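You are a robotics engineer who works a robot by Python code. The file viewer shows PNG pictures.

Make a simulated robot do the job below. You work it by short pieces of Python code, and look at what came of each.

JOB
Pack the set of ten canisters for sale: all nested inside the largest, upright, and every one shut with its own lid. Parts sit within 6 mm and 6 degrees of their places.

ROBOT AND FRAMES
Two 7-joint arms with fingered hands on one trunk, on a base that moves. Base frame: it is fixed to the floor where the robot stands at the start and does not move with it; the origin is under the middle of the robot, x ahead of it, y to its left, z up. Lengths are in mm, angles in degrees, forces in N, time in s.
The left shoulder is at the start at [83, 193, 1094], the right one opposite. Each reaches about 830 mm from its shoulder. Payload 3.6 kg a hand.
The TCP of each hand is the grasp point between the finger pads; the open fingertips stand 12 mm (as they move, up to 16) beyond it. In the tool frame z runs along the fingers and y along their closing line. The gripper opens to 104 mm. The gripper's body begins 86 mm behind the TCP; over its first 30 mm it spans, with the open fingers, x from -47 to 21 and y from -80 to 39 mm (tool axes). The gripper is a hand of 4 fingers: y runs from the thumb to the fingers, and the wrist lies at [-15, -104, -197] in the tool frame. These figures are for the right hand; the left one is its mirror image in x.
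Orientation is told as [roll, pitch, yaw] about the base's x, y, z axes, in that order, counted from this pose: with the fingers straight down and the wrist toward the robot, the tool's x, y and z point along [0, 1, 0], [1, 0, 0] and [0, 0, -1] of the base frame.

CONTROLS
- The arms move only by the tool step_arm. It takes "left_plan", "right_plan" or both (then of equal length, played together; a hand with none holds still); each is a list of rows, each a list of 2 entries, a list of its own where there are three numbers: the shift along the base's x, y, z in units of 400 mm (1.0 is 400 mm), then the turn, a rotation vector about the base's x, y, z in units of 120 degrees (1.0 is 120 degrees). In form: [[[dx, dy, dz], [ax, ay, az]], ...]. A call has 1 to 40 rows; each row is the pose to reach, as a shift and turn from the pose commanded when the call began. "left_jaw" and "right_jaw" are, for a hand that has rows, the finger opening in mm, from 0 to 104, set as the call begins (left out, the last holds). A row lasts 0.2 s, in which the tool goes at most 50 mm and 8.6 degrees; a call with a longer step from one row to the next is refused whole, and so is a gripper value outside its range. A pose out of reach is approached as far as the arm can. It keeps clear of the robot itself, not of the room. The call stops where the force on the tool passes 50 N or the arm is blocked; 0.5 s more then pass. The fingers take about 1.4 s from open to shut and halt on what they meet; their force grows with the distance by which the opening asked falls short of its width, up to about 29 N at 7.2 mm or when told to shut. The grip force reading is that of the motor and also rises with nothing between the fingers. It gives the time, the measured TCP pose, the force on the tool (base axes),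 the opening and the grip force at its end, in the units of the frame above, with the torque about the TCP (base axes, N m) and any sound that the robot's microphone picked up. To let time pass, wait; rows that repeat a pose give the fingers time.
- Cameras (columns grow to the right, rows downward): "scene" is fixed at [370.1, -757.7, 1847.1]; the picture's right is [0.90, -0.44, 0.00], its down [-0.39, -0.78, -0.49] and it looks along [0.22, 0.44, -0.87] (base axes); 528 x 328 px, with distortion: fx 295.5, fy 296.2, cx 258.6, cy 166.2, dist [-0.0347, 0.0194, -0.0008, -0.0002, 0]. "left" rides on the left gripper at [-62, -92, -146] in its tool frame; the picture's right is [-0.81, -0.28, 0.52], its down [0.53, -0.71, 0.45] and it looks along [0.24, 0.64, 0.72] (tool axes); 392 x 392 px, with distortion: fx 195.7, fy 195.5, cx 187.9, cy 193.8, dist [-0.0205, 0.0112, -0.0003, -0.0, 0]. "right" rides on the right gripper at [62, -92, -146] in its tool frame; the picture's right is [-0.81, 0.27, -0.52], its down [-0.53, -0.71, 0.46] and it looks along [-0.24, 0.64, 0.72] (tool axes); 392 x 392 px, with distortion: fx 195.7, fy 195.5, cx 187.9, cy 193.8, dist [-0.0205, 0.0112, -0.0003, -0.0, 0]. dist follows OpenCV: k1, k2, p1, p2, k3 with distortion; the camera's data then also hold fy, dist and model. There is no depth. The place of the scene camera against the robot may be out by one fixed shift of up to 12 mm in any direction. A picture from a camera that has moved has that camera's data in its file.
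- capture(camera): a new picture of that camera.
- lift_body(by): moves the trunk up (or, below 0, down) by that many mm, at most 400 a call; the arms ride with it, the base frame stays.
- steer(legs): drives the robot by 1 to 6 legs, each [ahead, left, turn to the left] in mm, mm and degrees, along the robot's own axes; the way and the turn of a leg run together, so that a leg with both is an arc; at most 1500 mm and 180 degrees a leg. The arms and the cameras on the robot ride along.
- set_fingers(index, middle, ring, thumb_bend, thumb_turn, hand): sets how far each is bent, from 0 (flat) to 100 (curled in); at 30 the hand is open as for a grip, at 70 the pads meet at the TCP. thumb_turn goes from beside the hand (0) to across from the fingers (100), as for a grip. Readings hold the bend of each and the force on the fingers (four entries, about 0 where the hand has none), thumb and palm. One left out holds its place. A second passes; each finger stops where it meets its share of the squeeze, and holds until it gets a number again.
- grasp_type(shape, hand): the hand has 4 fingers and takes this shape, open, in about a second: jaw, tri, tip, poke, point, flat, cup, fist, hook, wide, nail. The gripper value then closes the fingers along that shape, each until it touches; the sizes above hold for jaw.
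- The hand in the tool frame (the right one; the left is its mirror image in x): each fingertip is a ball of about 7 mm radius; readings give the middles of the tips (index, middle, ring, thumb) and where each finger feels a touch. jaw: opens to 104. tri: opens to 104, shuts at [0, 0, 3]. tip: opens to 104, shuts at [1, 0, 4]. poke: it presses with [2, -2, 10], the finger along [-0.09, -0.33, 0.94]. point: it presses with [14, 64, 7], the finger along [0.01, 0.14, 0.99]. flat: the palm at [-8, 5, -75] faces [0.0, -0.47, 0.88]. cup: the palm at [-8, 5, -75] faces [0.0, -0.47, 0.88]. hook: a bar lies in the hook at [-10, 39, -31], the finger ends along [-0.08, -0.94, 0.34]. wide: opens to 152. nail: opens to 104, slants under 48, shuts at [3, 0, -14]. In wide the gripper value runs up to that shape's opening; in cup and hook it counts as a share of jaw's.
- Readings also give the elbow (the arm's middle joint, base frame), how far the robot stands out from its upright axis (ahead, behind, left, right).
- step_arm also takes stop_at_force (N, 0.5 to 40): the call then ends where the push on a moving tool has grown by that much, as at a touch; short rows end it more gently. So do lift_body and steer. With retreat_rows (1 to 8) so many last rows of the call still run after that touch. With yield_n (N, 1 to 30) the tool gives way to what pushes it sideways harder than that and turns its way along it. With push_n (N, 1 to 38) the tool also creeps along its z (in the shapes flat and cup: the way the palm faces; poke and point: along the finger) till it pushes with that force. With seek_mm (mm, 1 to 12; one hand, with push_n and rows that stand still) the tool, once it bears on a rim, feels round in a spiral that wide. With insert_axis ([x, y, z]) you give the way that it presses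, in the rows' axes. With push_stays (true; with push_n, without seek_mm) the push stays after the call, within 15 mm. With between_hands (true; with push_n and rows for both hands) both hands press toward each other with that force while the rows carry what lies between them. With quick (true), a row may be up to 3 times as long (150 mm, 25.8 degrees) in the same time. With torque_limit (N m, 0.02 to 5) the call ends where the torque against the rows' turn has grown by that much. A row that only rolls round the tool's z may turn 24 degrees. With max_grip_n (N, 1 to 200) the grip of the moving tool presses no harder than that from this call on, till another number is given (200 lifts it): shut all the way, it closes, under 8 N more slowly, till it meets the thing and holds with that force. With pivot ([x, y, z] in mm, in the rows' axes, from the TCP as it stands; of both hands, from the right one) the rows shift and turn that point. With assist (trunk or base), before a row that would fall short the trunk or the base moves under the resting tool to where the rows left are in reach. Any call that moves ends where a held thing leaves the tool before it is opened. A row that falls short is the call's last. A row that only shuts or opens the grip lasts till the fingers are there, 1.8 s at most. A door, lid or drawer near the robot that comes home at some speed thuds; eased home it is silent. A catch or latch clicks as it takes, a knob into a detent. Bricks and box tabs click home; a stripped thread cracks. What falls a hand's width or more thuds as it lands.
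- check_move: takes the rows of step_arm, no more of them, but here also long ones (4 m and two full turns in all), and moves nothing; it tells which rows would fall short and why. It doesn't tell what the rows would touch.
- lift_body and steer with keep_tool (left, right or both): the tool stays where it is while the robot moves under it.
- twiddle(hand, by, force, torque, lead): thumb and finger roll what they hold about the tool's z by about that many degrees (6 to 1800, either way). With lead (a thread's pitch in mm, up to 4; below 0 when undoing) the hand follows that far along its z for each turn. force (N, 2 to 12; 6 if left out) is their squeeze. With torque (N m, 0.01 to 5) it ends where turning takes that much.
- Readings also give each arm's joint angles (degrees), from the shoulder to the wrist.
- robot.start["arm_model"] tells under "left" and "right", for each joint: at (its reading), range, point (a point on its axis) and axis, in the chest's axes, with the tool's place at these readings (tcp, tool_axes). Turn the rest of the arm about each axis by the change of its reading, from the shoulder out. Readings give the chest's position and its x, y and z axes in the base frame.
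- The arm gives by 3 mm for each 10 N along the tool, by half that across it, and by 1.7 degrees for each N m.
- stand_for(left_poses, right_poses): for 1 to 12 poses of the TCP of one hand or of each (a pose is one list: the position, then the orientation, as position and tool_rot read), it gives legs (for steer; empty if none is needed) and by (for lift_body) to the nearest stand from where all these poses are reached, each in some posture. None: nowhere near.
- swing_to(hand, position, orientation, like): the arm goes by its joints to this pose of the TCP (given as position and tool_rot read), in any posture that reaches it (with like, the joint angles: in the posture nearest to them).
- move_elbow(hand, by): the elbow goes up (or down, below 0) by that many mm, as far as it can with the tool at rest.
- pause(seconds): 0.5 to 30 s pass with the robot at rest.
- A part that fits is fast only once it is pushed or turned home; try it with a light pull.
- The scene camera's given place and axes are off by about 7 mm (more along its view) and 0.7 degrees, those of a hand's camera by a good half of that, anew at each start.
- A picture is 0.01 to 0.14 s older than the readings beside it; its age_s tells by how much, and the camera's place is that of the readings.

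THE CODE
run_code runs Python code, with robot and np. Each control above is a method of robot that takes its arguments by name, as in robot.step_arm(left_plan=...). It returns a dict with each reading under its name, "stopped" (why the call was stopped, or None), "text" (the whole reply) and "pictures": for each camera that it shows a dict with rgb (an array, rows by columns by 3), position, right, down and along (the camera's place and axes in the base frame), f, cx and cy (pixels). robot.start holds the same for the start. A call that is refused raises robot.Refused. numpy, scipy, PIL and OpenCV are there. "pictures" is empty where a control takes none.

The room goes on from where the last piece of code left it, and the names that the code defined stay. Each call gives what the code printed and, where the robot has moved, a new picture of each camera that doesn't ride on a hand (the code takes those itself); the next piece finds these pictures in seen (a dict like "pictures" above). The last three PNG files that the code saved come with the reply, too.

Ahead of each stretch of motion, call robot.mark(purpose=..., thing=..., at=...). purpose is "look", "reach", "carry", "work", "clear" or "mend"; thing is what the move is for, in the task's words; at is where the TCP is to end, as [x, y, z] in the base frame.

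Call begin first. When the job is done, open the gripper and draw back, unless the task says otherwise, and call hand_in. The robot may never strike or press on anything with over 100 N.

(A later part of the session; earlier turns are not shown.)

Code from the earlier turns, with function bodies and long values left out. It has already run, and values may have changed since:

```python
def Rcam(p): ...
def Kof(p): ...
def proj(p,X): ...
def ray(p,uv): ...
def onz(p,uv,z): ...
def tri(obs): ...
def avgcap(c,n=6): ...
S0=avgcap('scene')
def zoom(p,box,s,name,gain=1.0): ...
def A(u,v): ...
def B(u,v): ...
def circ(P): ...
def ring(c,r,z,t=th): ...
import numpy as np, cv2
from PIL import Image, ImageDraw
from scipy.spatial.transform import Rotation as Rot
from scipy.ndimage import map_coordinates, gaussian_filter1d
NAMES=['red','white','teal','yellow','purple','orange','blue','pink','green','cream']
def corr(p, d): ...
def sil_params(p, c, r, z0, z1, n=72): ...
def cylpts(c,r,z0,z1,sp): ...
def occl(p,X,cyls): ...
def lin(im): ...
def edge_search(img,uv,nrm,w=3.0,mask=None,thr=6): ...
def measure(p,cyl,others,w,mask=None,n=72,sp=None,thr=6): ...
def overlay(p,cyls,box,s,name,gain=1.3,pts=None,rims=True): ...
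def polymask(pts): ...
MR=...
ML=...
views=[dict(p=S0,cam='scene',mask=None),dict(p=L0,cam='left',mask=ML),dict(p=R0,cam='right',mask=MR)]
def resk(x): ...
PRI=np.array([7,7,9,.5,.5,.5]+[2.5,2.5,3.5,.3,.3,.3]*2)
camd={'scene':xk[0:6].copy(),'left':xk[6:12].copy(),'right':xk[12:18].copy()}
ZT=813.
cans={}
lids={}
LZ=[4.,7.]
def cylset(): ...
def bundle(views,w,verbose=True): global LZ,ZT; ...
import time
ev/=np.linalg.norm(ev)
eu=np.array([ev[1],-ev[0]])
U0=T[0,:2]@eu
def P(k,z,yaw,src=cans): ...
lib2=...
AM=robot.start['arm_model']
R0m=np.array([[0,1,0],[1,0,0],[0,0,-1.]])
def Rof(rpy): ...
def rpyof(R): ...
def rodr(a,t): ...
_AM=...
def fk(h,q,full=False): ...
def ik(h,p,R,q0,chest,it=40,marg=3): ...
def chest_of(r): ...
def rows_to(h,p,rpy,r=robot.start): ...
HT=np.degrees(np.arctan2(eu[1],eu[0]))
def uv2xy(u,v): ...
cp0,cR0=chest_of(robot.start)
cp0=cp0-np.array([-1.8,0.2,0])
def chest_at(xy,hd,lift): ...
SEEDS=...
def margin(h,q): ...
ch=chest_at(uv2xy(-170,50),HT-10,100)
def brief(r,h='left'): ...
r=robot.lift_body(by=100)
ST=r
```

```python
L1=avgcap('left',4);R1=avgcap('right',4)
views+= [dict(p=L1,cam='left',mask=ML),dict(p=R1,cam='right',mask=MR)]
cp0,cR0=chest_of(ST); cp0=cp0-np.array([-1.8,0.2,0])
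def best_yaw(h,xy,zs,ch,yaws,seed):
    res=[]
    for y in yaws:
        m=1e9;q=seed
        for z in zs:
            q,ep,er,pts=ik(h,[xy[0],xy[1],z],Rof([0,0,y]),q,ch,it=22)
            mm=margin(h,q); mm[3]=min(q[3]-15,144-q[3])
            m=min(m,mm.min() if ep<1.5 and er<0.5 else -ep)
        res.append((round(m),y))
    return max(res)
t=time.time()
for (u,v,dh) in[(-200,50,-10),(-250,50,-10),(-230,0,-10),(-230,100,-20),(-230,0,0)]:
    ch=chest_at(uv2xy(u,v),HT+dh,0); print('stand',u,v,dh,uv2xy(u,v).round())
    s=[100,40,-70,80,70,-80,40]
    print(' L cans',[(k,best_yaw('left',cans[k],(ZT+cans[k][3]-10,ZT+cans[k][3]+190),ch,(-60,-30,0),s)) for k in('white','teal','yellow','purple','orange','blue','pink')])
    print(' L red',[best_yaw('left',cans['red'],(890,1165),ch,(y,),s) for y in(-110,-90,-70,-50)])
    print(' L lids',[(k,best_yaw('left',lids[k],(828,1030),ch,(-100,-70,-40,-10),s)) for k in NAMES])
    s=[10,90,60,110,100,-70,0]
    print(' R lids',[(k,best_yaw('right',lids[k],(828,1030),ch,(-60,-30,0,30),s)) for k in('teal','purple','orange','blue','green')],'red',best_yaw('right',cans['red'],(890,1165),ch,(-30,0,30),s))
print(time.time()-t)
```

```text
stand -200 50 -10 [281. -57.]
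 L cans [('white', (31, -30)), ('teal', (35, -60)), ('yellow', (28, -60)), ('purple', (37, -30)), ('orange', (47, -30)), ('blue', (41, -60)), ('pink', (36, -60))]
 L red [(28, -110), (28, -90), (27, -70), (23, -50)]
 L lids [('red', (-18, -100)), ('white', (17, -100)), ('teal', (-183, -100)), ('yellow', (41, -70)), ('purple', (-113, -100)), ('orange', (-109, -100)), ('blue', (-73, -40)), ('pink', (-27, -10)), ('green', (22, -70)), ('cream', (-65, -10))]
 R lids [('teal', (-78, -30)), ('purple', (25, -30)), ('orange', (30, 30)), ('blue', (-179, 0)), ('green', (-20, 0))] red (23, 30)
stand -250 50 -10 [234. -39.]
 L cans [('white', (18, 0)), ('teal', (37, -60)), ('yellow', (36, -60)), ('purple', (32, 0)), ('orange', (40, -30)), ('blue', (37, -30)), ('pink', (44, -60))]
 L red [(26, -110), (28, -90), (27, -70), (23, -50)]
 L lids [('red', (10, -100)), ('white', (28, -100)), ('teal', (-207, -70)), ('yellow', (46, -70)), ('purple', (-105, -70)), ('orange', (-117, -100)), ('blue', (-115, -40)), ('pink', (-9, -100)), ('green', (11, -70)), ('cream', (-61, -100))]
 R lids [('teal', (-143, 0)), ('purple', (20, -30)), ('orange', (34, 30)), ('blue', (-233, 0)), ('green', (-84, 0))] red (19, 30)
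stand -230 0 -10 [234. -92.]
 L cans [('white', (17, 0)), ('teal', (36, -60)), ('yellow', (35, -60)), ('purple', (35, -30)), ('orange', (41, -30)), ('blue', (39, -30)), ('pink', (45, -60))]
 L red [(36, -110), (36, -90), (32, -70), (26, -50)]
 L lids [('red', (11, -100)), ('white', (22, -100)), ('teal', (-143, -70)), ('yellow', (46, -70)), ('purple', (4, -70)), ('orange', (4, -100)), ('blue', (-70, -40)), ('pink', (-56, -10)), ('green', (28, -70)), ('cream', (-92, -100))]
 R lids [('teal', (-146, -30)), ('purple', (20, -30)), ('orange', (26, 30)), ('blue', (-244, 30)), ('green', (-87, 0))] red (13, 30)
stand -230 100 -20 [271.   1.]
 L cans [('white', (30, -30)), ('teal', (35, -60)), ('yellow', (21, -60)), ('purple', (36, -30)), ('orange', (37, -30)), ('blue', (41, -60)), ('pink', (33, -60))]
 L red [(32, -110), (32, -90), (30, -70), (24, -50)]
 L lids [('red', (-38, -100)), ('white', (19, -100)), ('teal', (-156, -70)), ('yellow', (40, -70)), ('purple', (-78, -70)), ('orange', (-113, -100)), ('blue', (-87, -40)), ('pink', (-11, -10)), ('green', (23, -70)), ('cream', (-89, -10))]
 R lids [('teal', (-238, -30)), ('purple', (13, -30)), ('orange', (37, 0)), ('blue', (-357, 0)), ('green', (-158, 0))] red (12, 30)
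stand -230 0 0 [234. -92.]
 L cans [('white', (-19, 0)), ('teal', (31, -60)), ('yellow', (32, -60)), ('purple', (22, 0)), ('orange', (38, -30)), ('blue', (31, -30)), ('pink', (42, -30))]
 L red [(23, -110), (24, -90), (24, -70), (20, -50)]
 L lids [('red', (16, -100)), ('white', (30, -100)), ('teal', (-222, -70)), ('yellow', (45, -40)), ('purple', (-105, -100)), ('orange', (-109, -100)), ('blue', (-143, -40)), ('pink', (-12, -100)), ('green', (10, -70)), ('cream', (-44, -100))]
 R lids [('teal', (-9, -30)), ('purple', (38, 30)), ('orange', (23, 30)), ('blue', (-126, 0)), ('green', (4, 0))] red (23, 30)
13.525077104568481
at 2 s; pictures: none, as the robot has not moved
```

```python
def leg_to(r,xy,hd):
    x,y,h=r['robot x, y, heading']; th_=np.radians(hd-h); D=np.array(xy)-[x,y]
    a=-np.radians(h)-th_/2; Rm=np.array([[np.cos(a),-np.sin(a)],[np.sin(a),np.cos(a)]])
    s=1 if abs(th_)<1e-6 else (th_/2)/np.sin(th_/2)
    d=Rm@D*s; return [float(d[0]),float(d[1]),float(hd-h)]
leg=leg_to(ST,uv2xy(-210,20),HT-10); print(leg,uv2xy(-210,20))
r=robot.steer(legs=[leg]); ST=r; print(r['text'])
L2=avgcap('left',4);R2=avgcap('right',4)
overlay(corr(L2,camd['left']),list(cylset().values()),(0,0,392,392),3,'a.png')
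overlay(corr(R2,camd['right']),list(cylset().values()),(0,0,392,392),3,'b.png')
```

```text
[277.83449962507143, -7.167592629989634, -31.512477303741484] [260.31564094 -81.10897924]
time: 4.1
left_position: [656.0, -365.7, 1231.2]
left_tool_rot: [0.2, 0.3, -32.3]
left_force: [-0.1, -0.7, -0.3]
left_torque: [0.04, 0.06, -0.01]
left_width: 103.7
left_grasp_force: 0.0
left_shape: jaw
left_bend: [30.0, 30.0, 30.0, 30.0, 97.0]
left_finger forces: [0.0, 0.0, 0.0, 0.0, 0.1, 0.1]
left_fingertips: [[-5.8, 58.0, 2.8], [11.7, 59.9, 4.4], [28.6, 59.9, 1.0], [-0.3, -58.8, 1.7]]
left_joint angles: [128.3, 11.9, -59.8, 96.5, 66.7, -115.4, 72.8]
left_elbow: [694.9, -81.9, 1275.6]
right_position: [277.3, -591.4, 1218.6]
right_tool_rot: [0.2, 0.0, -32.4]
right_force: [0.9, -0.3, -0.2]
right_torque: [0.0, 0.01, -0.01]
right_width: 103.3
right_grasp_force: 0.1
right_shape: jaw
right_bend: [30.0, 30.0, 30.0, 30.0, 97.0]
right_finger forces: [0.1, 0.0, 0.1, 0.0, 0.0, 0.0]
right_fingertips: [[5.8, 58.2, 3.0], [-11.0, 58.4, 3.8], [-28.3, 58.9, 0.3], [-0.2, -59.5, 2.5]]
right_joint angles: [4.8, 78.9, 84.2, 120.5, 98.5, -115.1, 21.7]
right_elbow: [37.4, -537.5, 1161.2]
trunk travel left (down, up): [-426.0, 110.0]
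robot x, y, heading: [260.5, -86.5, -32.5]
stands out: [561.0, 260.0, 299.0, 565.0]
chest position: [302.1, -108.9, 1203.6]
chest axes: [[0.7602, -0.481, -0.4367], [0.5348, 0.845, 0.0001], [0.3689, -0.2336, 0.8996]]
at 4 s; pictures: scene, a.png, b.png
```

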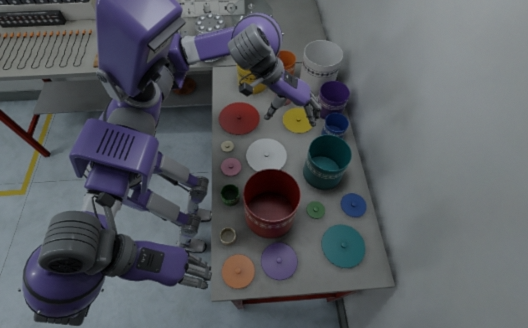

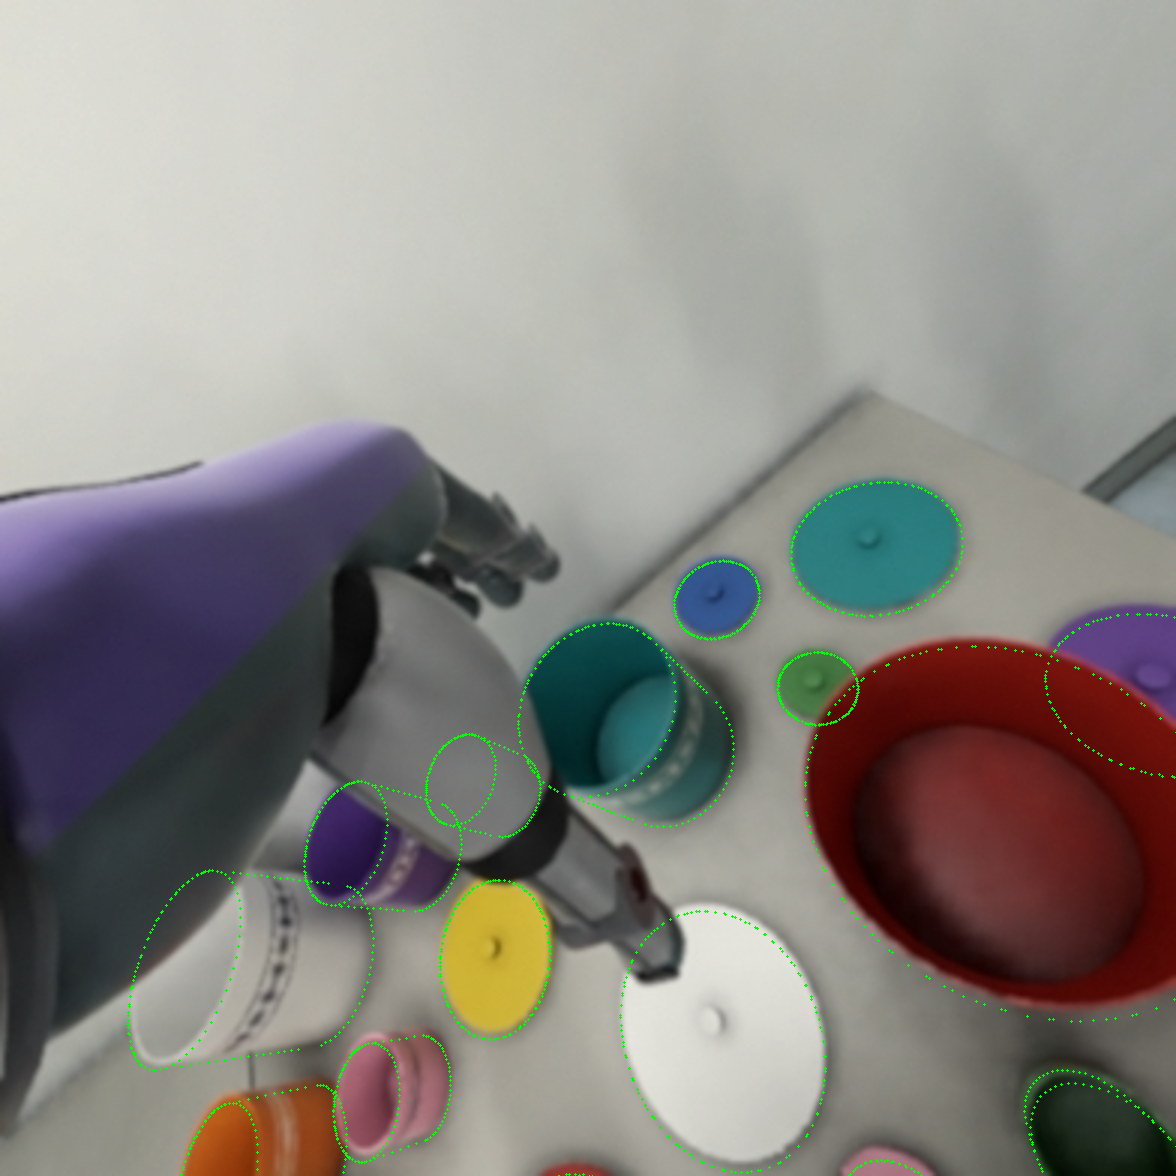

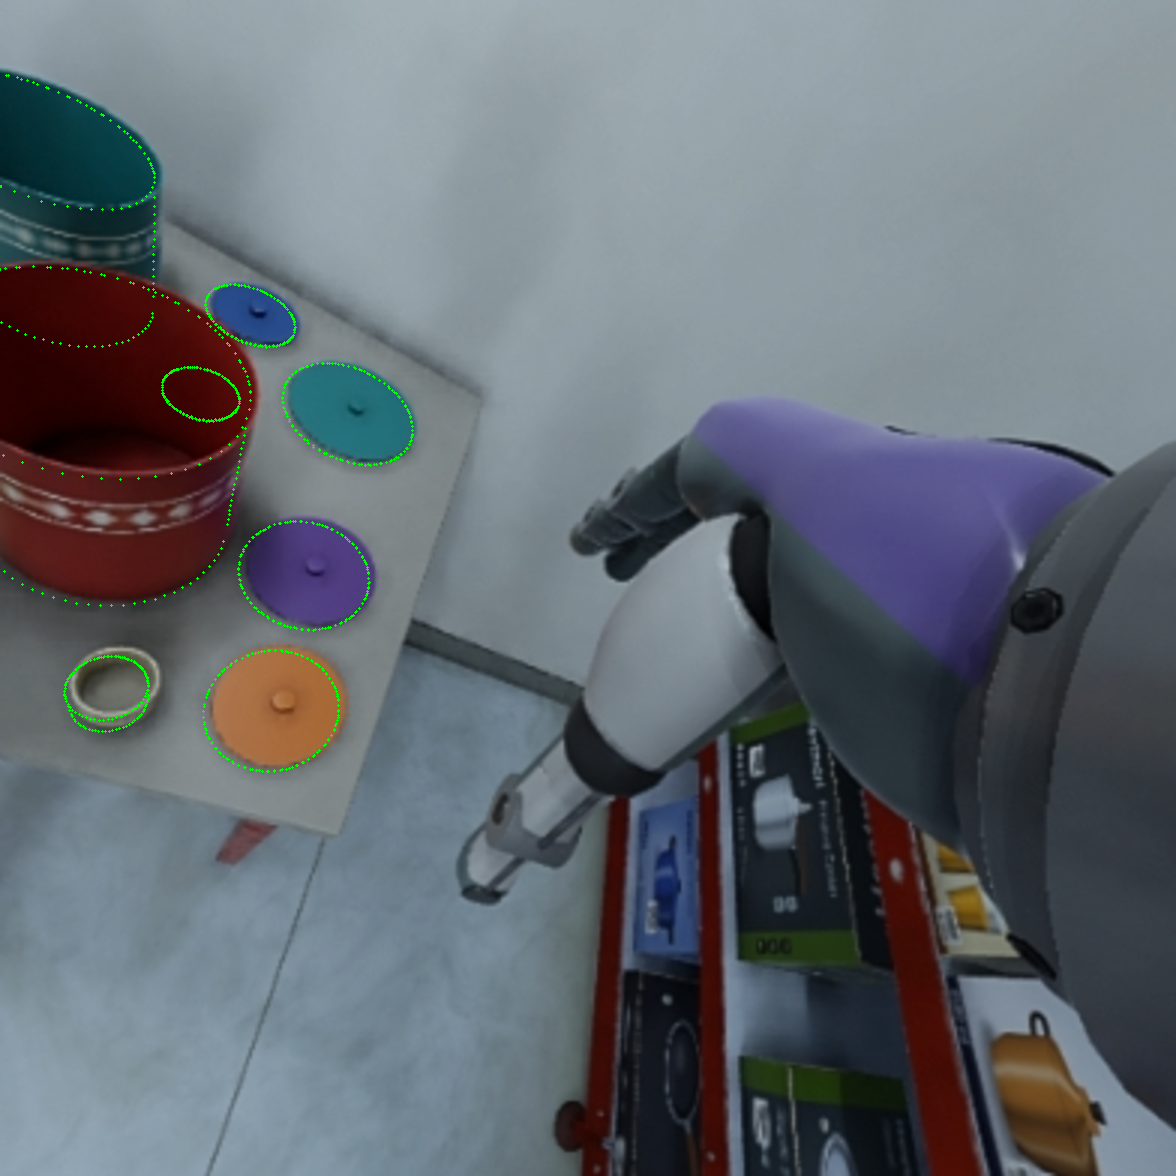

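```python
lib3=r'''
from scipy.ndimage import spline_filter
from scipy.sparse import lil_matrix
def prep(p):
    if 'coef' not in p:
        im=p['f32'] if 'f32' in p else p['rgb'].astype(float)
        p['coef']=np.stack([spline_filter(im[:,:,k],order=3,mode='mirror') for k in range(3)],0)
    return p
def samp(coef,P): return np.stack([map_coordinates(coef[k],[P[...,1],P[...,0]],order=3,mode='mirror',prefilter=False) for k in range(3)],-1)
def edge_search(coef,uv,nrm,w=3.0,mask=None,thr=6):
    s=np.arange(-w-1,w+1.01,0.2); H,W=coef.shape[1:]
    tg=np.c_[-nrm[:,1],nrm[:,0]]; prof=0
    for o in(-0.7,0,0.7):
        prof=prof+samp(coef,uv[:,None,:]+nrm[:,None,:]*s[None,:,None]+o*tg[:,None,:])/3
    g=gaussian_filter1d(prof,2.0,axis=1,order=1,mode='nearest')/0.2
    gc=g-g.mean(-1,keepdims=True)
    m=np.sqrt(0.35*(g**2).sum(-1)+1.5*(gc**2).sum(-1))
    m2=m*np.exp(-0.5*(s/(1.3*w))**2)[None]; m2[:,:5]=0; m2[:,-5:]=0
    j=m2.argmax(1); i=np.arange(len(uv))
    for _ in range(3):
        j=np.clip(j,2,len(s)-3); j=j+(m[i,j+1]>m[i,j]).astype(int)-(m[i,j-1]>m[i,j]).astype(int)
    j=np.clip(j,1,len(s)-2)
    a,b,c=m[i,j-1],m[i,j],m[i,j+1]; off=s[j]+0.2*np.clip(0.5*(a-c)/np.minimum(a-2*b+c,-1e-6),-1,1)
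    ok=(b>thr)&(np.abs(off)<w)&(uv[:,0]>3)&(uv[:,0]<W-4)&(uv[:,1]>3)&(uv[:,1]<H-4)
    if mask is not None:
        ok&=~mask[np.clip(uv[:,1].round().astype(int),0,H-1),np.clip(uv[:,0].round().astype(int),0,W-1)]
    return uv+nrm*off[:,None],ok,b
def measure(p,cyl,others,w,mask=None,n=72,sp=None,thr=6):
    c,r,z0,z1=cyl
    if sp is None: sp=sil_params(p,c,r,z0,z1,n)
    X=cylpts(c,r,z0,z1,sp)
    Y=(X-p['position'])@Rcam(p).T
    front=(Y[:,2]>20)&(np.abs(Y[:,0])<1.2*Y[:,2])&(np.abs(Y[:,1])<1.2*Y[:,2])
    sp=sp[front]; X=X[front]
    if len(sp)==0: return None
    uv=proj(p,X)
    T=np.where(sp[:,2:3]>0,np.array([[0,0,1.]]),np.c_[-np.sin(sp[:,0]),np.cos(sp[:,0]),0*sp[:,0]])
    t=proj(p,X+0.3*T)-uv; t/=np.linalg.norm(t,axis=1,keepdims=True); nrm=np.c_[t[:,1],-t[:,0]]
    cen=proj(p,[[c[0],c[1],(z0+z1)/2]])[0]; nrm*=np.sign(((uv-cen)*nrm).sum(1))[:,None]
    e,ok,st=edge_search(p['coef'],uv,nrm,w,mask,thr)
    ok&=~occl(p,X,[(o[0],o[1]+5,o[2],o[3]+4) for o in others])
    if ok.sum()<4: return None
    return sp[ok],e[ok],nrm[ok],st[ok]
CAMS=['scene','left','right']
BIAS=np.zeros(3)
ZPRI=[]   # (index into x, value, sigma) extra priors
def bundle(views,w,verbose=True,iters=6):
    global ZT,LZ,BIAS
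    cs=cylset(); obs=[]; nv=len(views)
    for vi,v in enumerate(views):
        v.setdefault('d',np.zeros(6))
        p=corr(prep(v['p']),camd[v['cam']]+v['d']); v['pts']=[]
        for k,cy in cs.items():
            if k in v.get('skip',()): continue
            m=measure(p,cy,[o for kk,o in cs.items() if kk!=k and kk[0]=='c' and kk not in v.get('gone',())],w,v['mask'],n=48)
            if m is not None: obs.append((vi,k)+m); v['pts'].append(m[1])
    x=np.r_[camd['scene'],camd['left'],camd['right'],ZT,LZ,np.array([cans[k] for k in NAMES]).ravel(),np.array([lids[k] for k in NAMES]).ravel(),BIAS,np.concatenate([v['d'] for v in views])]
    VS=np.array([.4,.4,.4,.08,.08,.08])
    def pri(x):
        C=x[21:61].reshape(10,4);L=x[61:91].reshape(10,3);lz=x[19:21]
        return np.r_[x[:18]/PRI,(lz[1]-lz[0]-3)/1,(lz[1]-7)/4,x[91:94]/0.2,np.diff(C[:,3],2)/0.5,np.diff(C[:,2],2)/0.2,(C[:,2]-L[:,2])/0.7,(x[94:].reshape(-1,6)/VS).ravel(),[f(x) for f in ZPRI]]
    n=len(x); p0=pri(x); Jp=np.stack([(pri(x+np.eye(n)[i])-p0) for i in range(n)],1)
    for it in range(iters):
        Hh=Jp.T@Jp; g=Jp.T@pri(x); allr=[]
        ps=[]
        for vi,v in enumerate(views):
            ci=CAMS.index(v['cam']); d=x[6*ci:6*ci+6]+x[94+6*vi:100+6*vi]
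            ps.append([corr(v['p'],d)]+[corr(v['p'],d+np.eye(6)[j]*0.01) for j in range(6)])
        for vi,k,sp,e,nrm,st in obs:
            i=NAMES.index(k[2:]); ci=CAMS.index(views[vi]['cam'])
            idx=[18]+(list(range(21+4*i,25+4*i)) if k[0]=='c' else list(range(61+3*i,64+3*i))+[19,20])
            def X(y): return cylpts(y[1:3],y[3],y[0],y[0]+y[4],sp) if k[0]=='c' else cylpts(y[1:3],y[3],y[0]+y[4],y[0]+y[5],sp)
            y=x[idx]; X0=X(y); f=lambda p,XX:((proj(p,XX)-e)*nrm).sum(1)
            r0=f(ps[vi][0],X0)
            Jo=np.stack([(f(ps[vi][0],X(y+np.eye(len(y))[j]*0.01))-r0)/0.01 for j in range(len(y))],1)
            Jc=np.stack([(f(ps[vi][1+j],X0)-r0)/0.01 for j in range(6)],1)
            J=np.c_[Jo,Jc,Jc,np.ones(len(r0))]; ii=idx+list(range(6*ci,6*ci+6))+list(range(94+6*vi,100+6*vi))+[91+ci]
            r0=r0+x[91+ci]; sc=max(0.25,w*0.15); wt=0.36/0.09/(1+(r0/sc)**2); allr.append(r0)
            Hh[np.ix_(ii,ii)]+=J.T@(J*wt[:,None]); g[ii]+=J.T@(wt*r0)
        x=x-np.linalg.solve(Hh+1e-6*np.eye(n),g)
    for ci,c in enumerate(CAMS): camd[c]=x[6*ci:6*ci+6].copy()
    ZT=x[18];LZ=x[19:21].copy();BIAS=x[91:94].copy()
    for i,k in enumerate(NAMES): cans[k]=list(x[21+4*i:25+4*i]); lids[k]=list(x[61+3*i:64+3*i])
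    for vi,v in enumerate(views): v['d']=x[94+6*vi:100+6*vi].copy()
    if verbose:
        sd=np.sqrt(np.diag(np.linalg.inv(Hh))); a=np.concatenate(allr)
        print('med res',np.median(np.abs(a)).round(3),len(a),'ZT',ZT.round(1),sd[18].round(1),'LZ',LZ.round(1),'bias',BIAS.round(2)); print(x[:18].round(2).reshape(3,6)); print(sd[:18].round(2).reshape(3,6))
        if verbose>1: print(x[94:].reshape(-1,6).round(2))
        for k in NAMES: print(k,np.round(cans[k],1),np.round(lids[k],1))
'''
open('lib3.py','w').write(lib3); exec(lib3)
ML=polymask([(0,160),(65,150),(110,136),(138,138),(150,152),(180,165),(190,192),(172,208),(178,225),(192,268),(215,280),(232,312),(228,332),(208,332),(182,320),(152,292),(104,258),(75,300),(15,352),(0,385)])
MR=polymask([(186,180),(205,153),(225,140),(240,128),(300,138),(340,140),(392,140),(392,392),(355,392),(325,295),(275,260),(258,230),(235,255),(198,275),(193,292),(165,306),(148,292),(160,260),(184,238),(195,205),(198,195)])
for v in views:
    if v['cam']=='left': v['mask']=ML
    if v['cam']=='right': v['mask']=MR
views+= [dict(p=L2,cam='left',mask=ML),dict(p=R2,cam='right',mask=MR)]
t=time.time()
for w in(5,4,3,2,1.5,1.5): bundle(views,w,False)
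bundle(views,1.5,2)
print(time.time()-t)
overlay(corr(L2,camd['left']),list(cylset().values()),(0,120,392,392),4,'a.png')
overlay(corr(R2,camd['right']),list(cylset().values()),(0,0,200,300),5,'b.png')
```

```text
med res 0.135 4483 ZT 804.4 3.2 LZ [5.3 7.4] bias [-0.05 -0.1  -0.06]
[[ 3.9   2.98  9.58 -0.23 -0.19 -0.92]
 [-3.74 -2.78  8.65  0.25  0.44 -0.18]
 [ 3.32  7.22 -6.59 -0.17  0.15 -0.55]]
[[2.37 2.06 2.59 0.1  0.13 0.16]
 [1.8  1.63 2.29 0.1  0.09 0.12]
 [1.35 1.27 1.83 0.1  0.09 0.12]]
[[ 0.01  0.01  0.02 -0.01 -0.   -0.02]
 [-0.15  0.02 -0.26  0.06 -0.02 -0.01]
 [ 0.16  0.12 -0.12  0.02  0.    0.02]
 [ 0.3   0.    0.71 -0.08  0.07 -0.02]
 [-0.09 -0.09 -0.02 -0.03  0.   -0.03]
 [-0.25 -0.1  -0.34  0.04 -0.01  0.02]
 [ 0.01  0.15  0.06 -0.    0.   -0.03]]
red [ 574.8 -440.1   88.9  186.2] [650.1  11.7  89.1]
white [1077.3   58.9   81.9  169. ] [ 674.8 -210.7   82.3]
teal [ 839.5 -373.2   74.8  151.4] [ 754.3 -653.5   75.6]
yellow [792.1 176.5  67.6 133.9] [ 879.7 -109.    67.7]
purple [1036.1 -114.1   60.6  116.8] [ 528.2 -603.4   62. ]
orange [946.7 167.1  53.7 100. ] [ 390.8 -574.    54.4]
blue [ 977.6 -233.6   46.8   83.4] [ 872.4 -543.    47.6]
pink [877.2  30.9  39.9  67.2] [ 524.2 -197.7   40.2]
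green [ 471.4 -318.6   32.9   50.7] [ 733.9 -498.4   34.3]
cream [ 405.6 -456.9   25.8   34.5] [ 548.2 -102.2   26.3]
14.343255758285522
at 4 s; pictures: a.png, b.png
```

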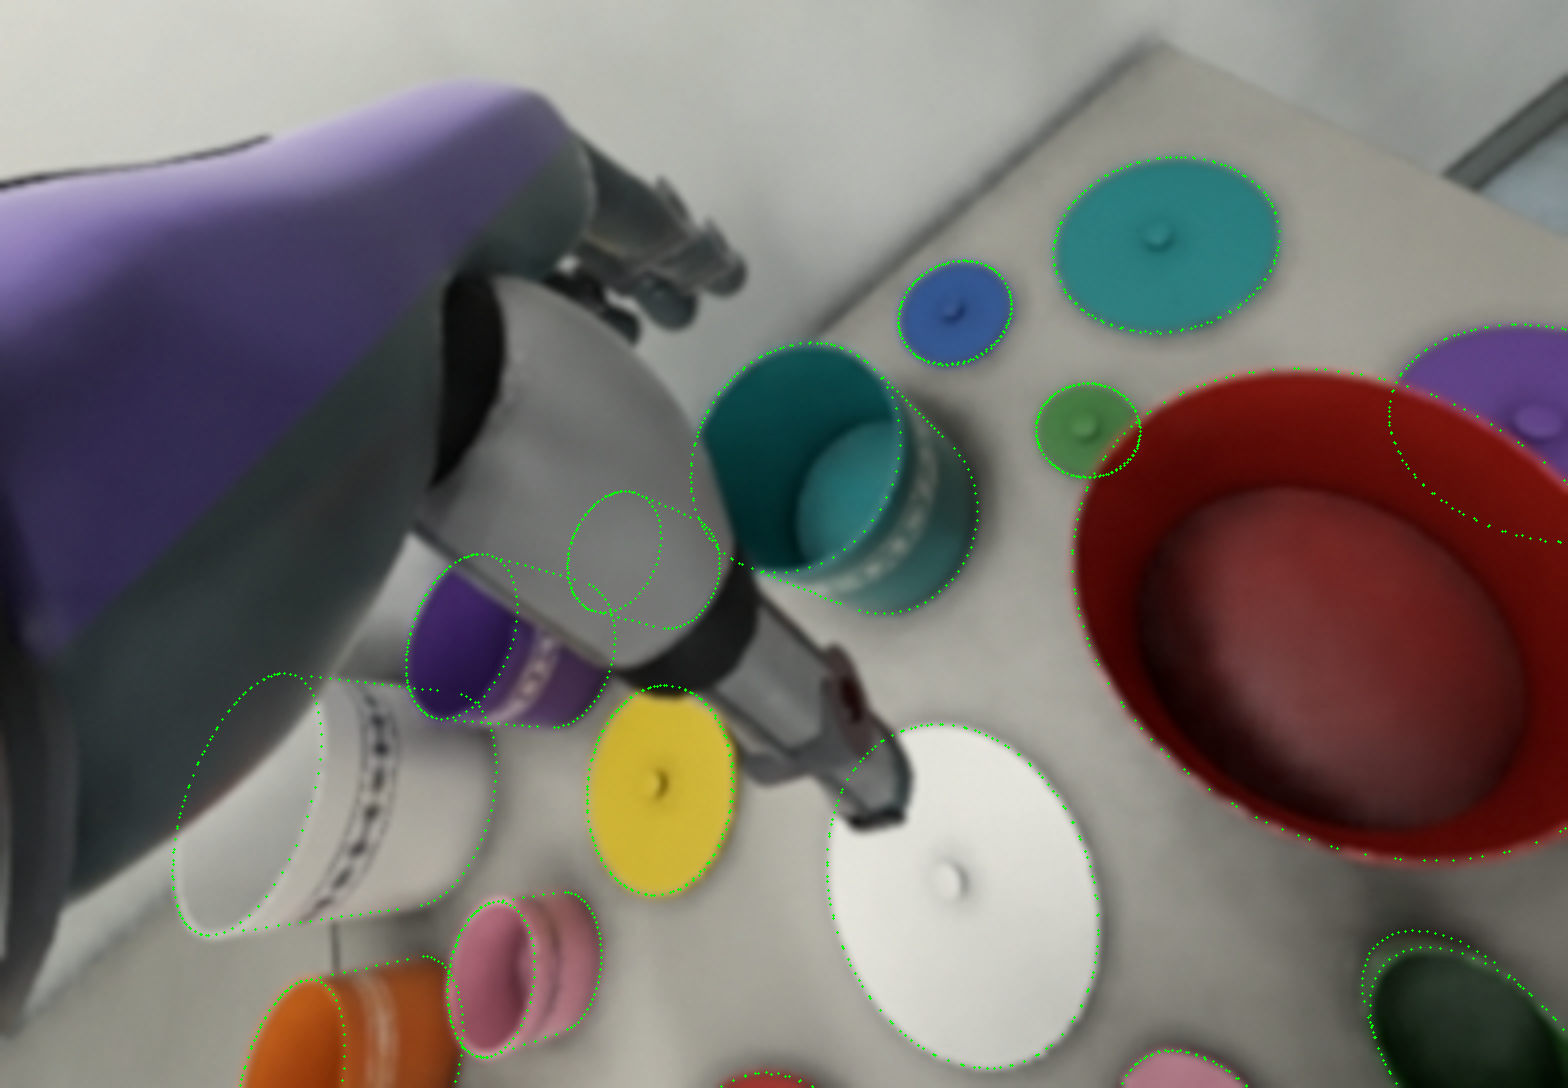

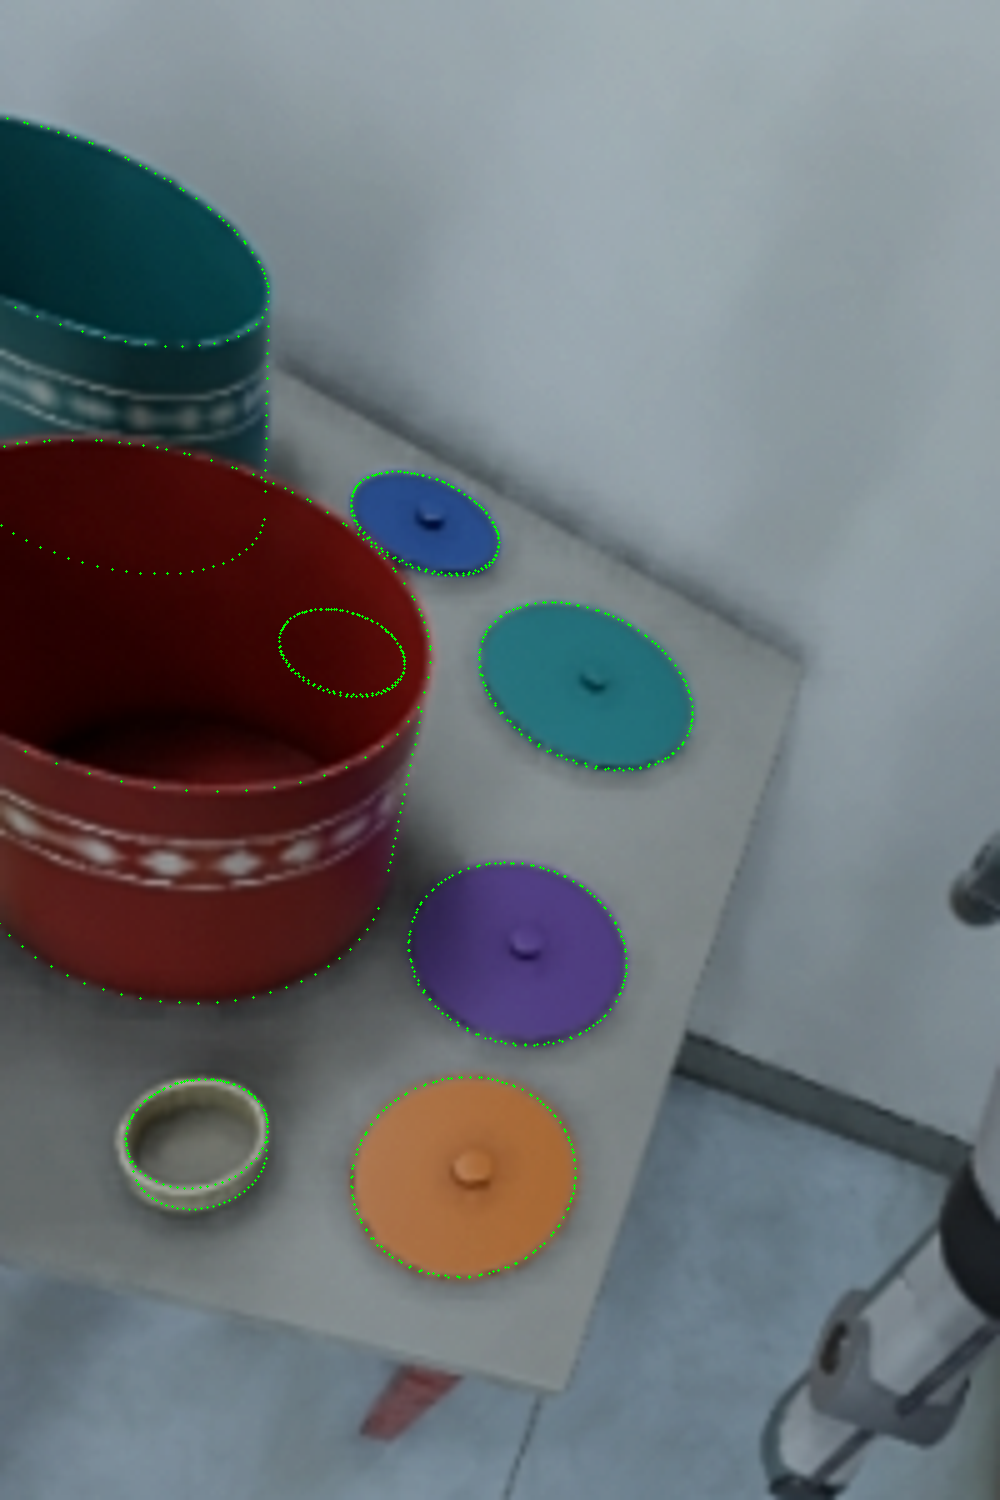

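```python
def tool2base(r,h,P): return np.array(r[h+'_position'])+np.atleast_2d(np.array(P,float))@Rof(r[h+'_tool_rot']).T
def tips_overlay(p,r,h,box,s,name,gain=1.5,extra=None):
    im=Image.fromarray(np.clip(p['rgb'].astype(float)*gain,0,255).astype(np.uint8)).crop(box).resize(((box[2]-box[0])*s,(box[3]-box[1])*s),Image.BICUBIC); d=ImageDraw.Draw(im)
    X=tool2base(r,h,r[h+'_fingertips'])
    for q,col in((p,(255,0,0)),(corr(p,camd[h]),(0,255,0))):
        for x in X:
            u,v=proj(q,x)[0]; v_=x-q['position']; rr=7*q['f']/np.linalg.norm(v_)*s/ (v_@q['along']/np.linalg.norm(v_))
            a=(u+.5-box[0])*s;b=(v+.5-box[1])*s; d.ellipse([a-rr,b-rr,a+rr,b+rr],outline=col)
    im.save(name)
tips_overlay(L2,ST,'left',(130,150,250,340),7,'a.png')
tips_overlay(R2,ST,'right',(130,140,250,330),7,'b.png')
for h,p in(('left',L2),('right',R2)):
    Rt=Rof(ST[h+'_tool_rot']); print(Rt.T@(p['position']-ST[h+'_position']),Rt.T@(corr(p,camd[h])['position']-ST[h+'_position']))
```

```text
[ -61.6744734   -93.12409233 -144.43054648] [ -58.02420496  -84.52739344 -141.36983486]
[  63.69940611  -90.7915683  -146.37853937] [  58.76137528  -99.26482629 -149.60508041]
at 4 s; pictures: a.png, b.png
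```

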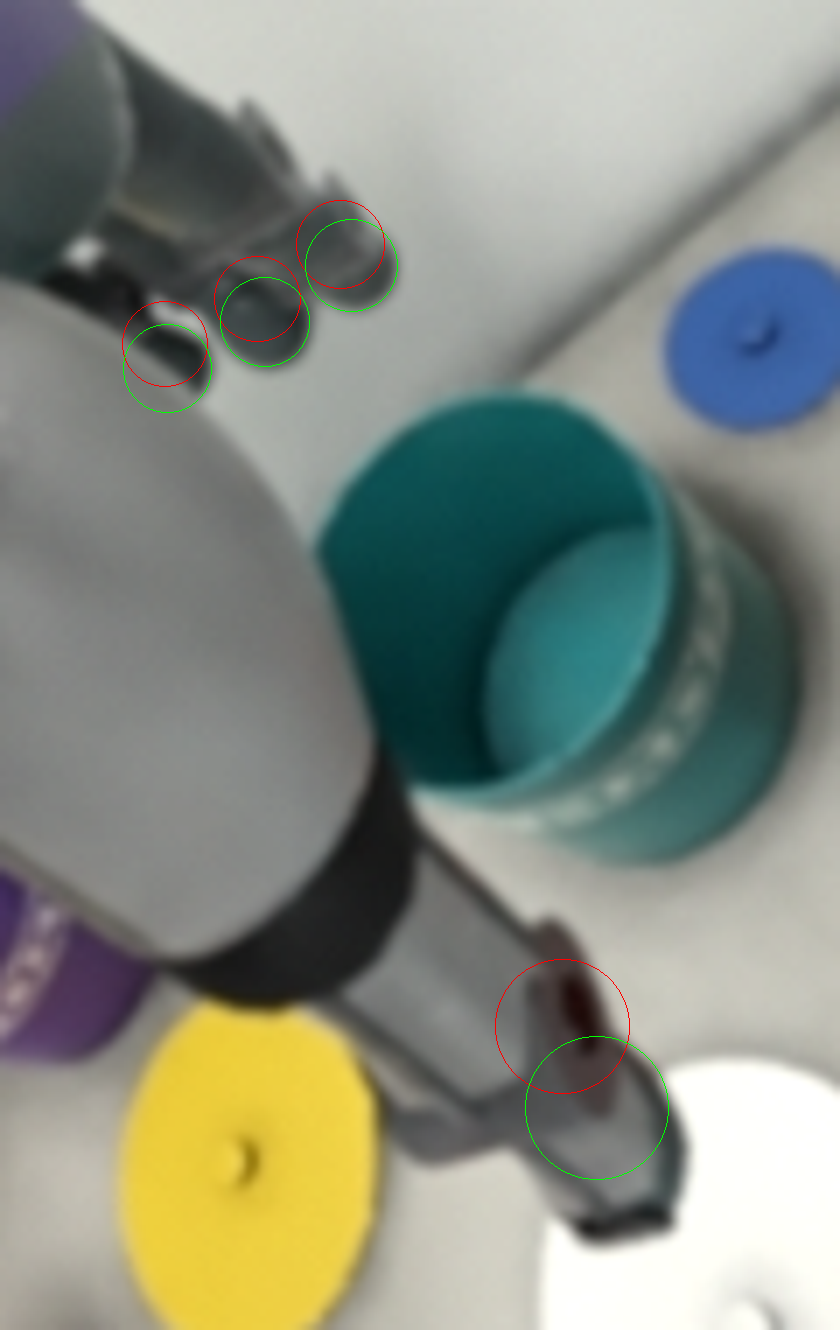

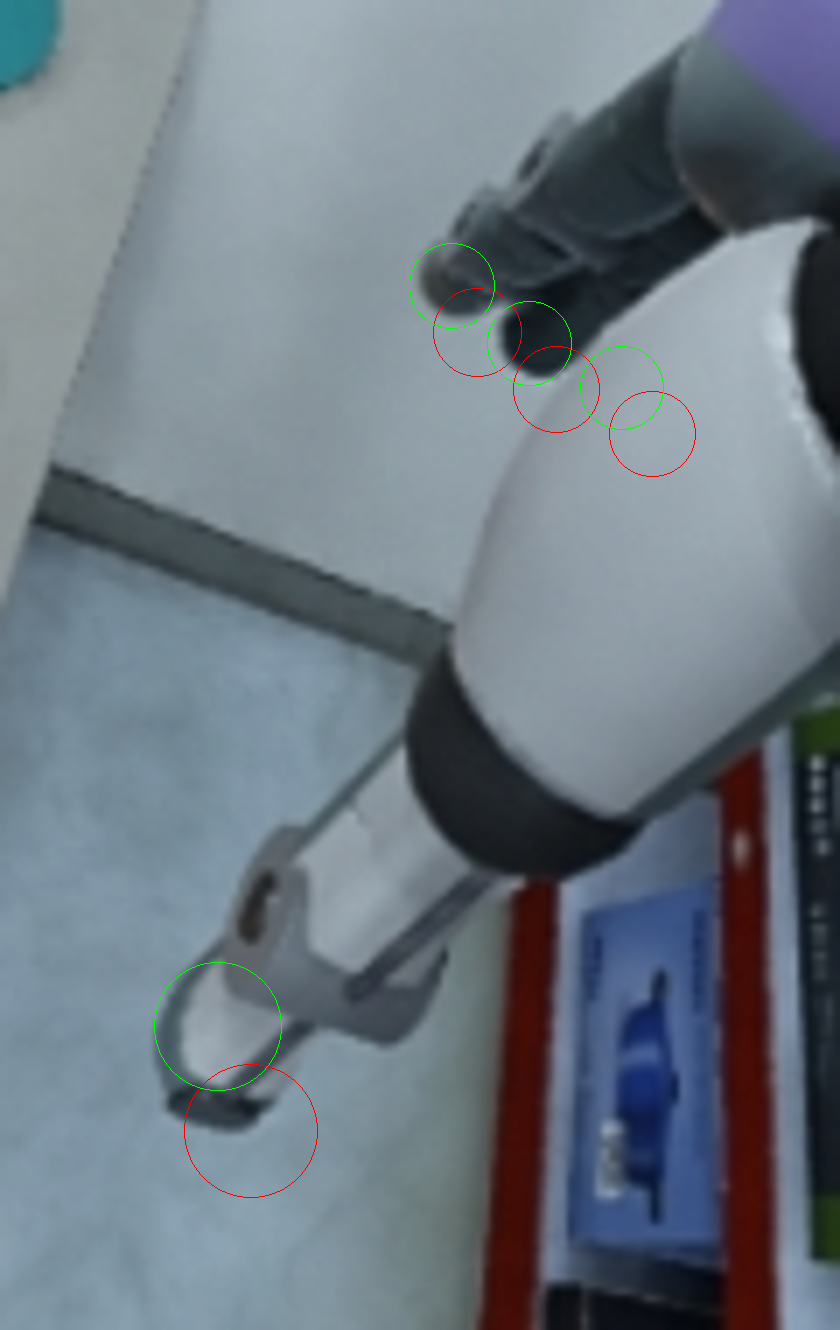

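```python
lib4=r'''
from scipy.spatial.transform import Slerp
def pose(h): return np.array(ST[h+'_position'],float),Rof(ST[h+'_tool_rot'])
def mkpath(p0,R0_,wps,vmax=46,amax=7.5,blend=40,ramp=(0.35,0.7),endramp=(0.3,0.6)):
    Ps=[np.array(p0,float)]+[np.array(w[0],float) for w in wps]; Rs=[R0_]
    for w in wps: Rs.append(Rs[-1] if w[1] is None else (Rof(w[1]) if np.ndim(w[1])==1 else w[1]))
    sl=Slerp(np.arange(len(Ps)),Rot.from_matrix(np.array(Rs))); Ps=np.array(Ps)
    L=np.linalg.norm(np.diff(Ps,axis=0),axis=1)+1e-6
    at=lambda s:np.array([np.interp(s,np.arange(len(Ps)),Ps[:,k]) for k in range(3)]).T
    ss=np.linspace(0,len(Ps)-1,200*(len(Ps)-1)+1); X=at(ss)
    for i in range(1,len(Ps)-1):
        b=wps[i-1][2] if len(wps[i-1])>2 else blend
        a=min(b/L[i-1],0.5); c=min(b/L[i],0.5)
        m=(ss>i-a)&(ss<i+c)
        t=np.where(ss[m]<i,0.5*(ss[m]-(i-a))/max(a,1e-9),0.5+0.5*(ss[m]-i)/max(c,1e-9))[:,None]
        X[m]=(1-t)**2*at(i-a)+2*t*(1-t)*Ps[i]+t**2*at(i+c)
    RR=sl(ss); da=np.degrees((RR[1:]*RR[:-1].inv()).magnitude())
    c=np.r_[0,np.cumsum(np.maximum(np.linalg.norm(np.diff(X,axis=0),axis=1)/vmax,da/amax)+1e-9)]
    for n in range(1,80):
        st=np.ones(n)
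        for j,v in enumerate(ramp):
            if j<n: st[j]=min(st[j],v)
        for j,v in enumerate(endramp):
            if j<n: st[n-1-j]=min(st[n-1-j],v)
        if st.sum()>=c[-1]: break
    cc=np.cumsum(st)/st.sum()*c[-1]; s=np.clip(np.interp(cc,c,ss),0,len(Ps)-1)
    P=np.array([np.interp(s,ss,X[:,k]) for k in range(3)]).T
    return P,sl(s).as_matrix()
def torows(p0,R0_,P,R): return [[[float(v) for v in (p-p0)/400],[float(v) for v in Rot.from_matrix(r@R0_.T).as_rotvec(degrees=True)/120]] for p,r in zip(P,R)]
def plan(h,wps,**kw):
    p0,R=pose(h); P,RR=mkpath(p0,R,wps,**kw); return torows(p0,R,P,RR)
LOG=[]
def upd(r):
    global ST
    if 'left_position' in r: ST=r
    LOG.append({k:v for k,v in r.items() if k!='pictures'}); return r
def show(h,r=None,tips=True):
    r=r or ST
    print('t',r['time'],'stop:',r['stopped'],'|',h,r[h+'_position'],r[h+'_tool_rot'],'F',r[h+'_force'],'T',r[h+'_torque'],'w',r[h+'_width'],'gf',r[h+'_grasp_force'],'ff',r[h+'_finger forces'])
    if tips: print('   tips',r[h+'_fingertips'],'bend',r[h+'_bend'],'q',r[h+'_joint angles'],'elbow',r[h+'_elbow'])
    ex={k:v for k,v in r.items() if k not in robot.start and k!='pictures'}
    if ex: print('   extra',ex)
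def chk(h,wps,**kw):
    t=robot.check_move(**{h+'_plan':plan(h,wps,**kw)})['text']; return t.split('\n')[0]
def go(h,wps,jaw=None,pk={},check=True,**kw):
    rows=plan(h,wps,**pk)
    if check:
        t=robot.check_move(**{h+'_plan':rows})['text'].split('\n')[0]
        if 'every row is in reach' not in t: raise RuntimeError(t)
    a={h+'_plan':rows}; a.update(kw)
    if jaw is not None: a[h+'_jaw']=float(jaw)
    r=upd(robot.step_arm(**a)); show(h,r); return r
def grip(h,jaw,n=1,**kw):
    r=upd(robot.step_arm(**{h+'_plan':[[[0,0,0],[0,0,0]]]*n,h+'_jaw':float(jaw)},**kw)); show(h,r); return r
def cam(c,n=4):
    p=prep(avgcap(c,n)); p['state']={k:v for k,v in ST.items() if k not in('pictures','text')}; return p
def C(p,c): return corr(p,camd[c])
'''
open('lib4.py','w').write(lib4); exec(lib4)
Sc=corr(S0,camd['scene'])
T=onz(Sc,[B(82,1058),B(1363,948),A(90,260),A(720,235)],ZT); print(T.round(0))
ev=(T[2]-T[0])[:2]; ev/=np.linalg.norm(ev); eu=np.array([ev[1],-ev[0]]);U0=T[0,:2]@eu; HT=np.degrees(np.arctan2(eu[1],eu[0])); print(HT,U0,T[1,:2]@eu-U0,np.array(cans['white'][:2])@eu-U0)
yaw=-25
c=np.array(cans['white'][:2]); tcp=c-(Rof([0,0,yaw])@[11,0,0])[:2]
zr=ZT+cans['white'][3]
wps=[([tcp[0]-25,tcp[1]-15,zr+100],[0,0,yaw]),([tcp[0],tcp[1],zr+30],[0,0,yaw])]
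print(chk('left',wps))
robot.mark(purpose='reach',thing='white canister',at=[float(tcp[0]),float(tcp[1]),float(zr-20)])
r=upd(robot.grasp_type(shape='wide',hand='left')); show('left')
r=go('left',wps,jaw=112)
L3=cam('left')
overlay(C(L3,'left'),list(cylset().values()),(0,0,392,392),3,'a.png')
```

```text
[[ 277. -622.  804.]
 [ 839. -839.  804.]
 [ 662.  361.  804.]
 [1077.  194.  804.]]
-21.3943175293834 484.5800835128328 602.3989551087313 497.0255551816477
every row is in reach
t 5.0 stop: None | left [656.0, -365.6, 1231.5] [0.2, 0.3, -32.3] F [-0.2, -0.5, 0.5] T [-0.03, 0.01, 0.0] w 149.7 gf 0.1 ff [0.0, 0.0, 0.0, 0.1, 0.1, 0.1]
   tips [[-5.6, 81.6, -13.3], [11.0, 80.8, -11.1], [28.1, 79.0, -13.0], [0.0, -83.2, -14.7]] bend [15.0, 18.0, 16.0, 0.0, 100.0] q [128.3, 11.9, -59.8, 96.5, 66.7, -115.4, 72.8] elbow [694.9, -81.9, 1275.6]
t 8.9 stop: None | left [1073.5, 48.9, 1003.1] [0.0, 0.1, -25.1] F [1.2, -0.2, 0.7] T [-0.03, 0.0, 0.02] w 112.0 gf 0.0 ff [0.1, 0.0, 0.0, 0.1, 0.0, 0.0]
   tips [[-6.6, 63.1, -0.1], [11.2, 62.7, 2.1], [27.4, 64.6, -2.1], [0.3, -64.4, 0.0]] bend [29.0, 28.0, 27.0, 38.0, 97.0] q [105.3, 61.3, -68.1, 49.5, 82.3, -59.6, -7.3] elbow [706.7, 174.6, 1175.2]
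   extra {"left joints allow a turn about the tool's z of": [20.0, -90.0]}
at 9 s; pictures: scene, a.png
```

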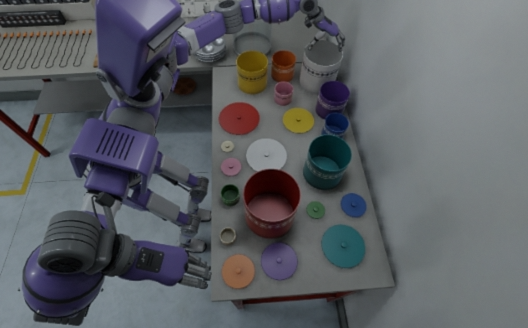

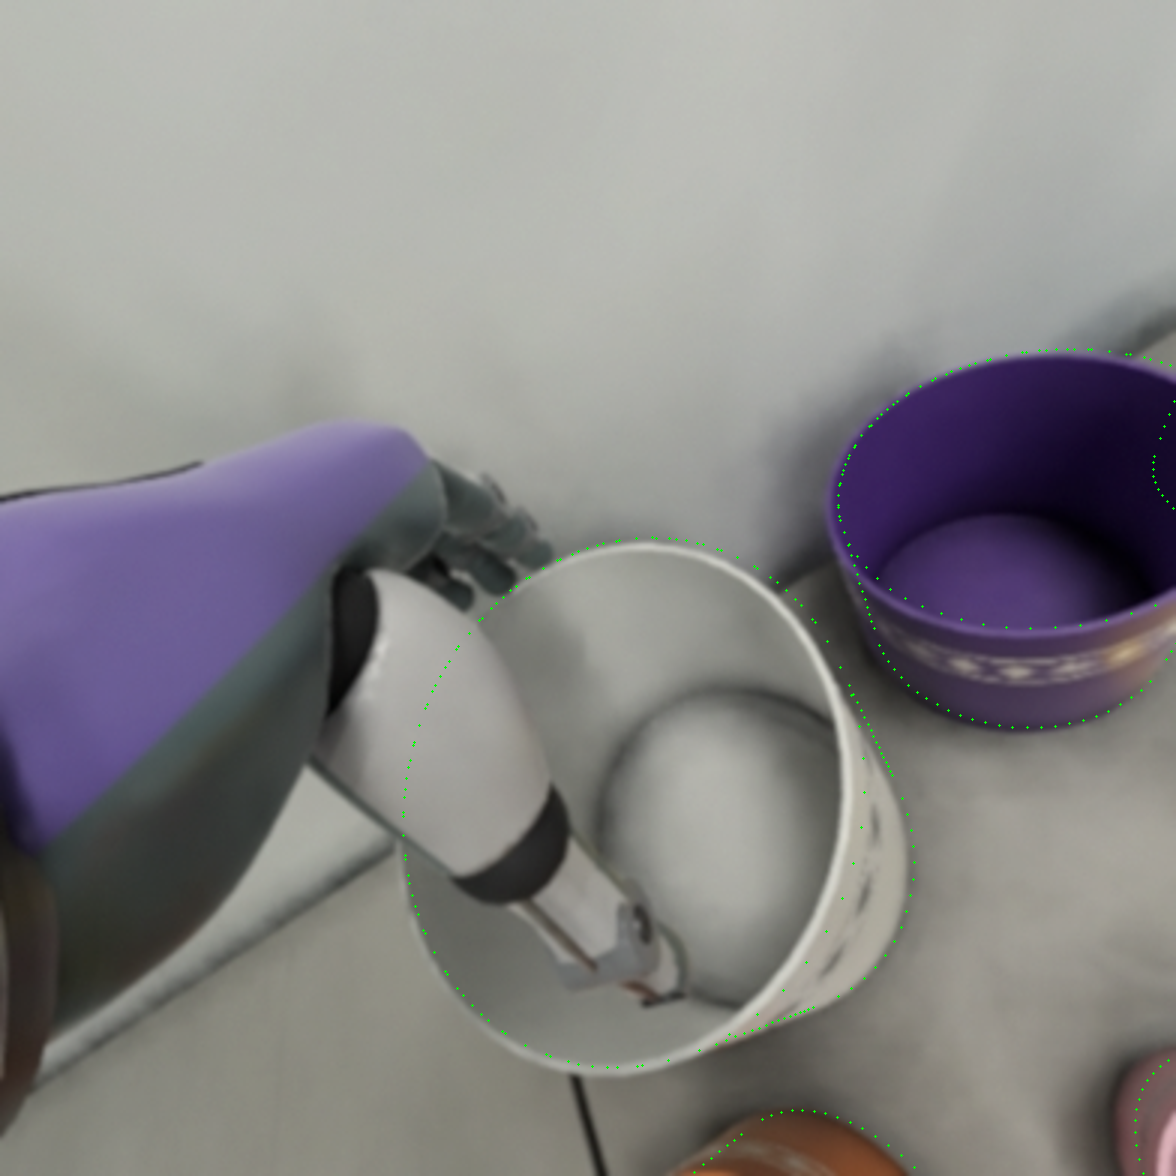

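```python
ML2=polymask([(0,160),(65,150),(110,136),(138,138),(150,150),(168,155),(188,185),(172,205),(178,225),(192,268),(215,290),(232,315),(230,338),(208,338),(182,332),(150,298),(104,260),(75,305),(15,358),(0,385)])
views.append(dict(p=L3,cam='left',mask=ML2))
for w in(5,4,3,2,1.5,1.5): bundle(views,w,False)
bundle(views,1.5,2)
overlay(corr(L3,camd['left']+views[-1]['d']),list(cylset().values()),(100,100,392,392),5,'a.png',gain=1.1)
```

```text
med res 0.142 4602 ZT 800.2 2.2 LZ [5.3 7.8] bias [-0.15 -0.24 -0.18]
[[ 7.1   1.36  7.41 -0.24 -0.22 -1.04]
 [-5.87 -2.41 11.22  0.19  0.37 -0.28]
 [ 3.    6.33 -5.36 -0.1   0.08 -0.63]]
[[1.96 1.82 2.07 0.1  0.11 0.11]
 [1.35 1.29 1.89 0.06 0.06 0.07]
 [1.3  1.25 1.71 0.07 0.07 0.07]]
[[ 0.02  0.    0.01 -0.01 -0.01 -0.03]
 [-0.23  0.07 -0.2   0.05 -0.03 -0.02]
 [ 0.08  0.17 -0.06  0.    0.    0.01]
 [ 0.15  0.03  0.58 -0.07  0.05 -0.03]
 [-0.04 -0.06 -0.07 -0.03  0.01 -0.04]
 [-0.43 -0.19 -0.36  0.05 -0.06  0.05]
 [ 0.04  0.06  0.05  0.02 -0.   -0.01]
 [ 0.37  0.03  0.13 -0.01  0.07 -0.02]]
red [ 578.7 -439.1   89.7  188.1] [653.6  15.7  90. ]
white [1081.8   64.    82.9  170.8] [ 679.  -208.1   83.2]
teal [ 845.1 -371.2   75.7  152.8] [ 760.  -653.5   76.5]
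yellow [796.3 181.9  68.6 135.1] [ 885.1 -105.3   68.5]
purple [1042.4 -109.9   61.6  117.7] [ 532.2 -603.6   62.7]
orange [952.  172.9  54.6 100.8] [ 393.9 -574.3   55.1]
blue [ 983.7 -230.2   47.6   84.2] [ 878.6 -542.    48.3]
pink [882.3  35.6  40.6  68. ] [ 527.4 -195.4   40.7]
green [ 474.4 -317.3   33.4   51.5] [ 739.1 -497.5   34.8]
cream [ 408.5 -456.4   26.2   35.2] [551.3 -99.2  26.7]
at 9 s; pictures: a.png
```

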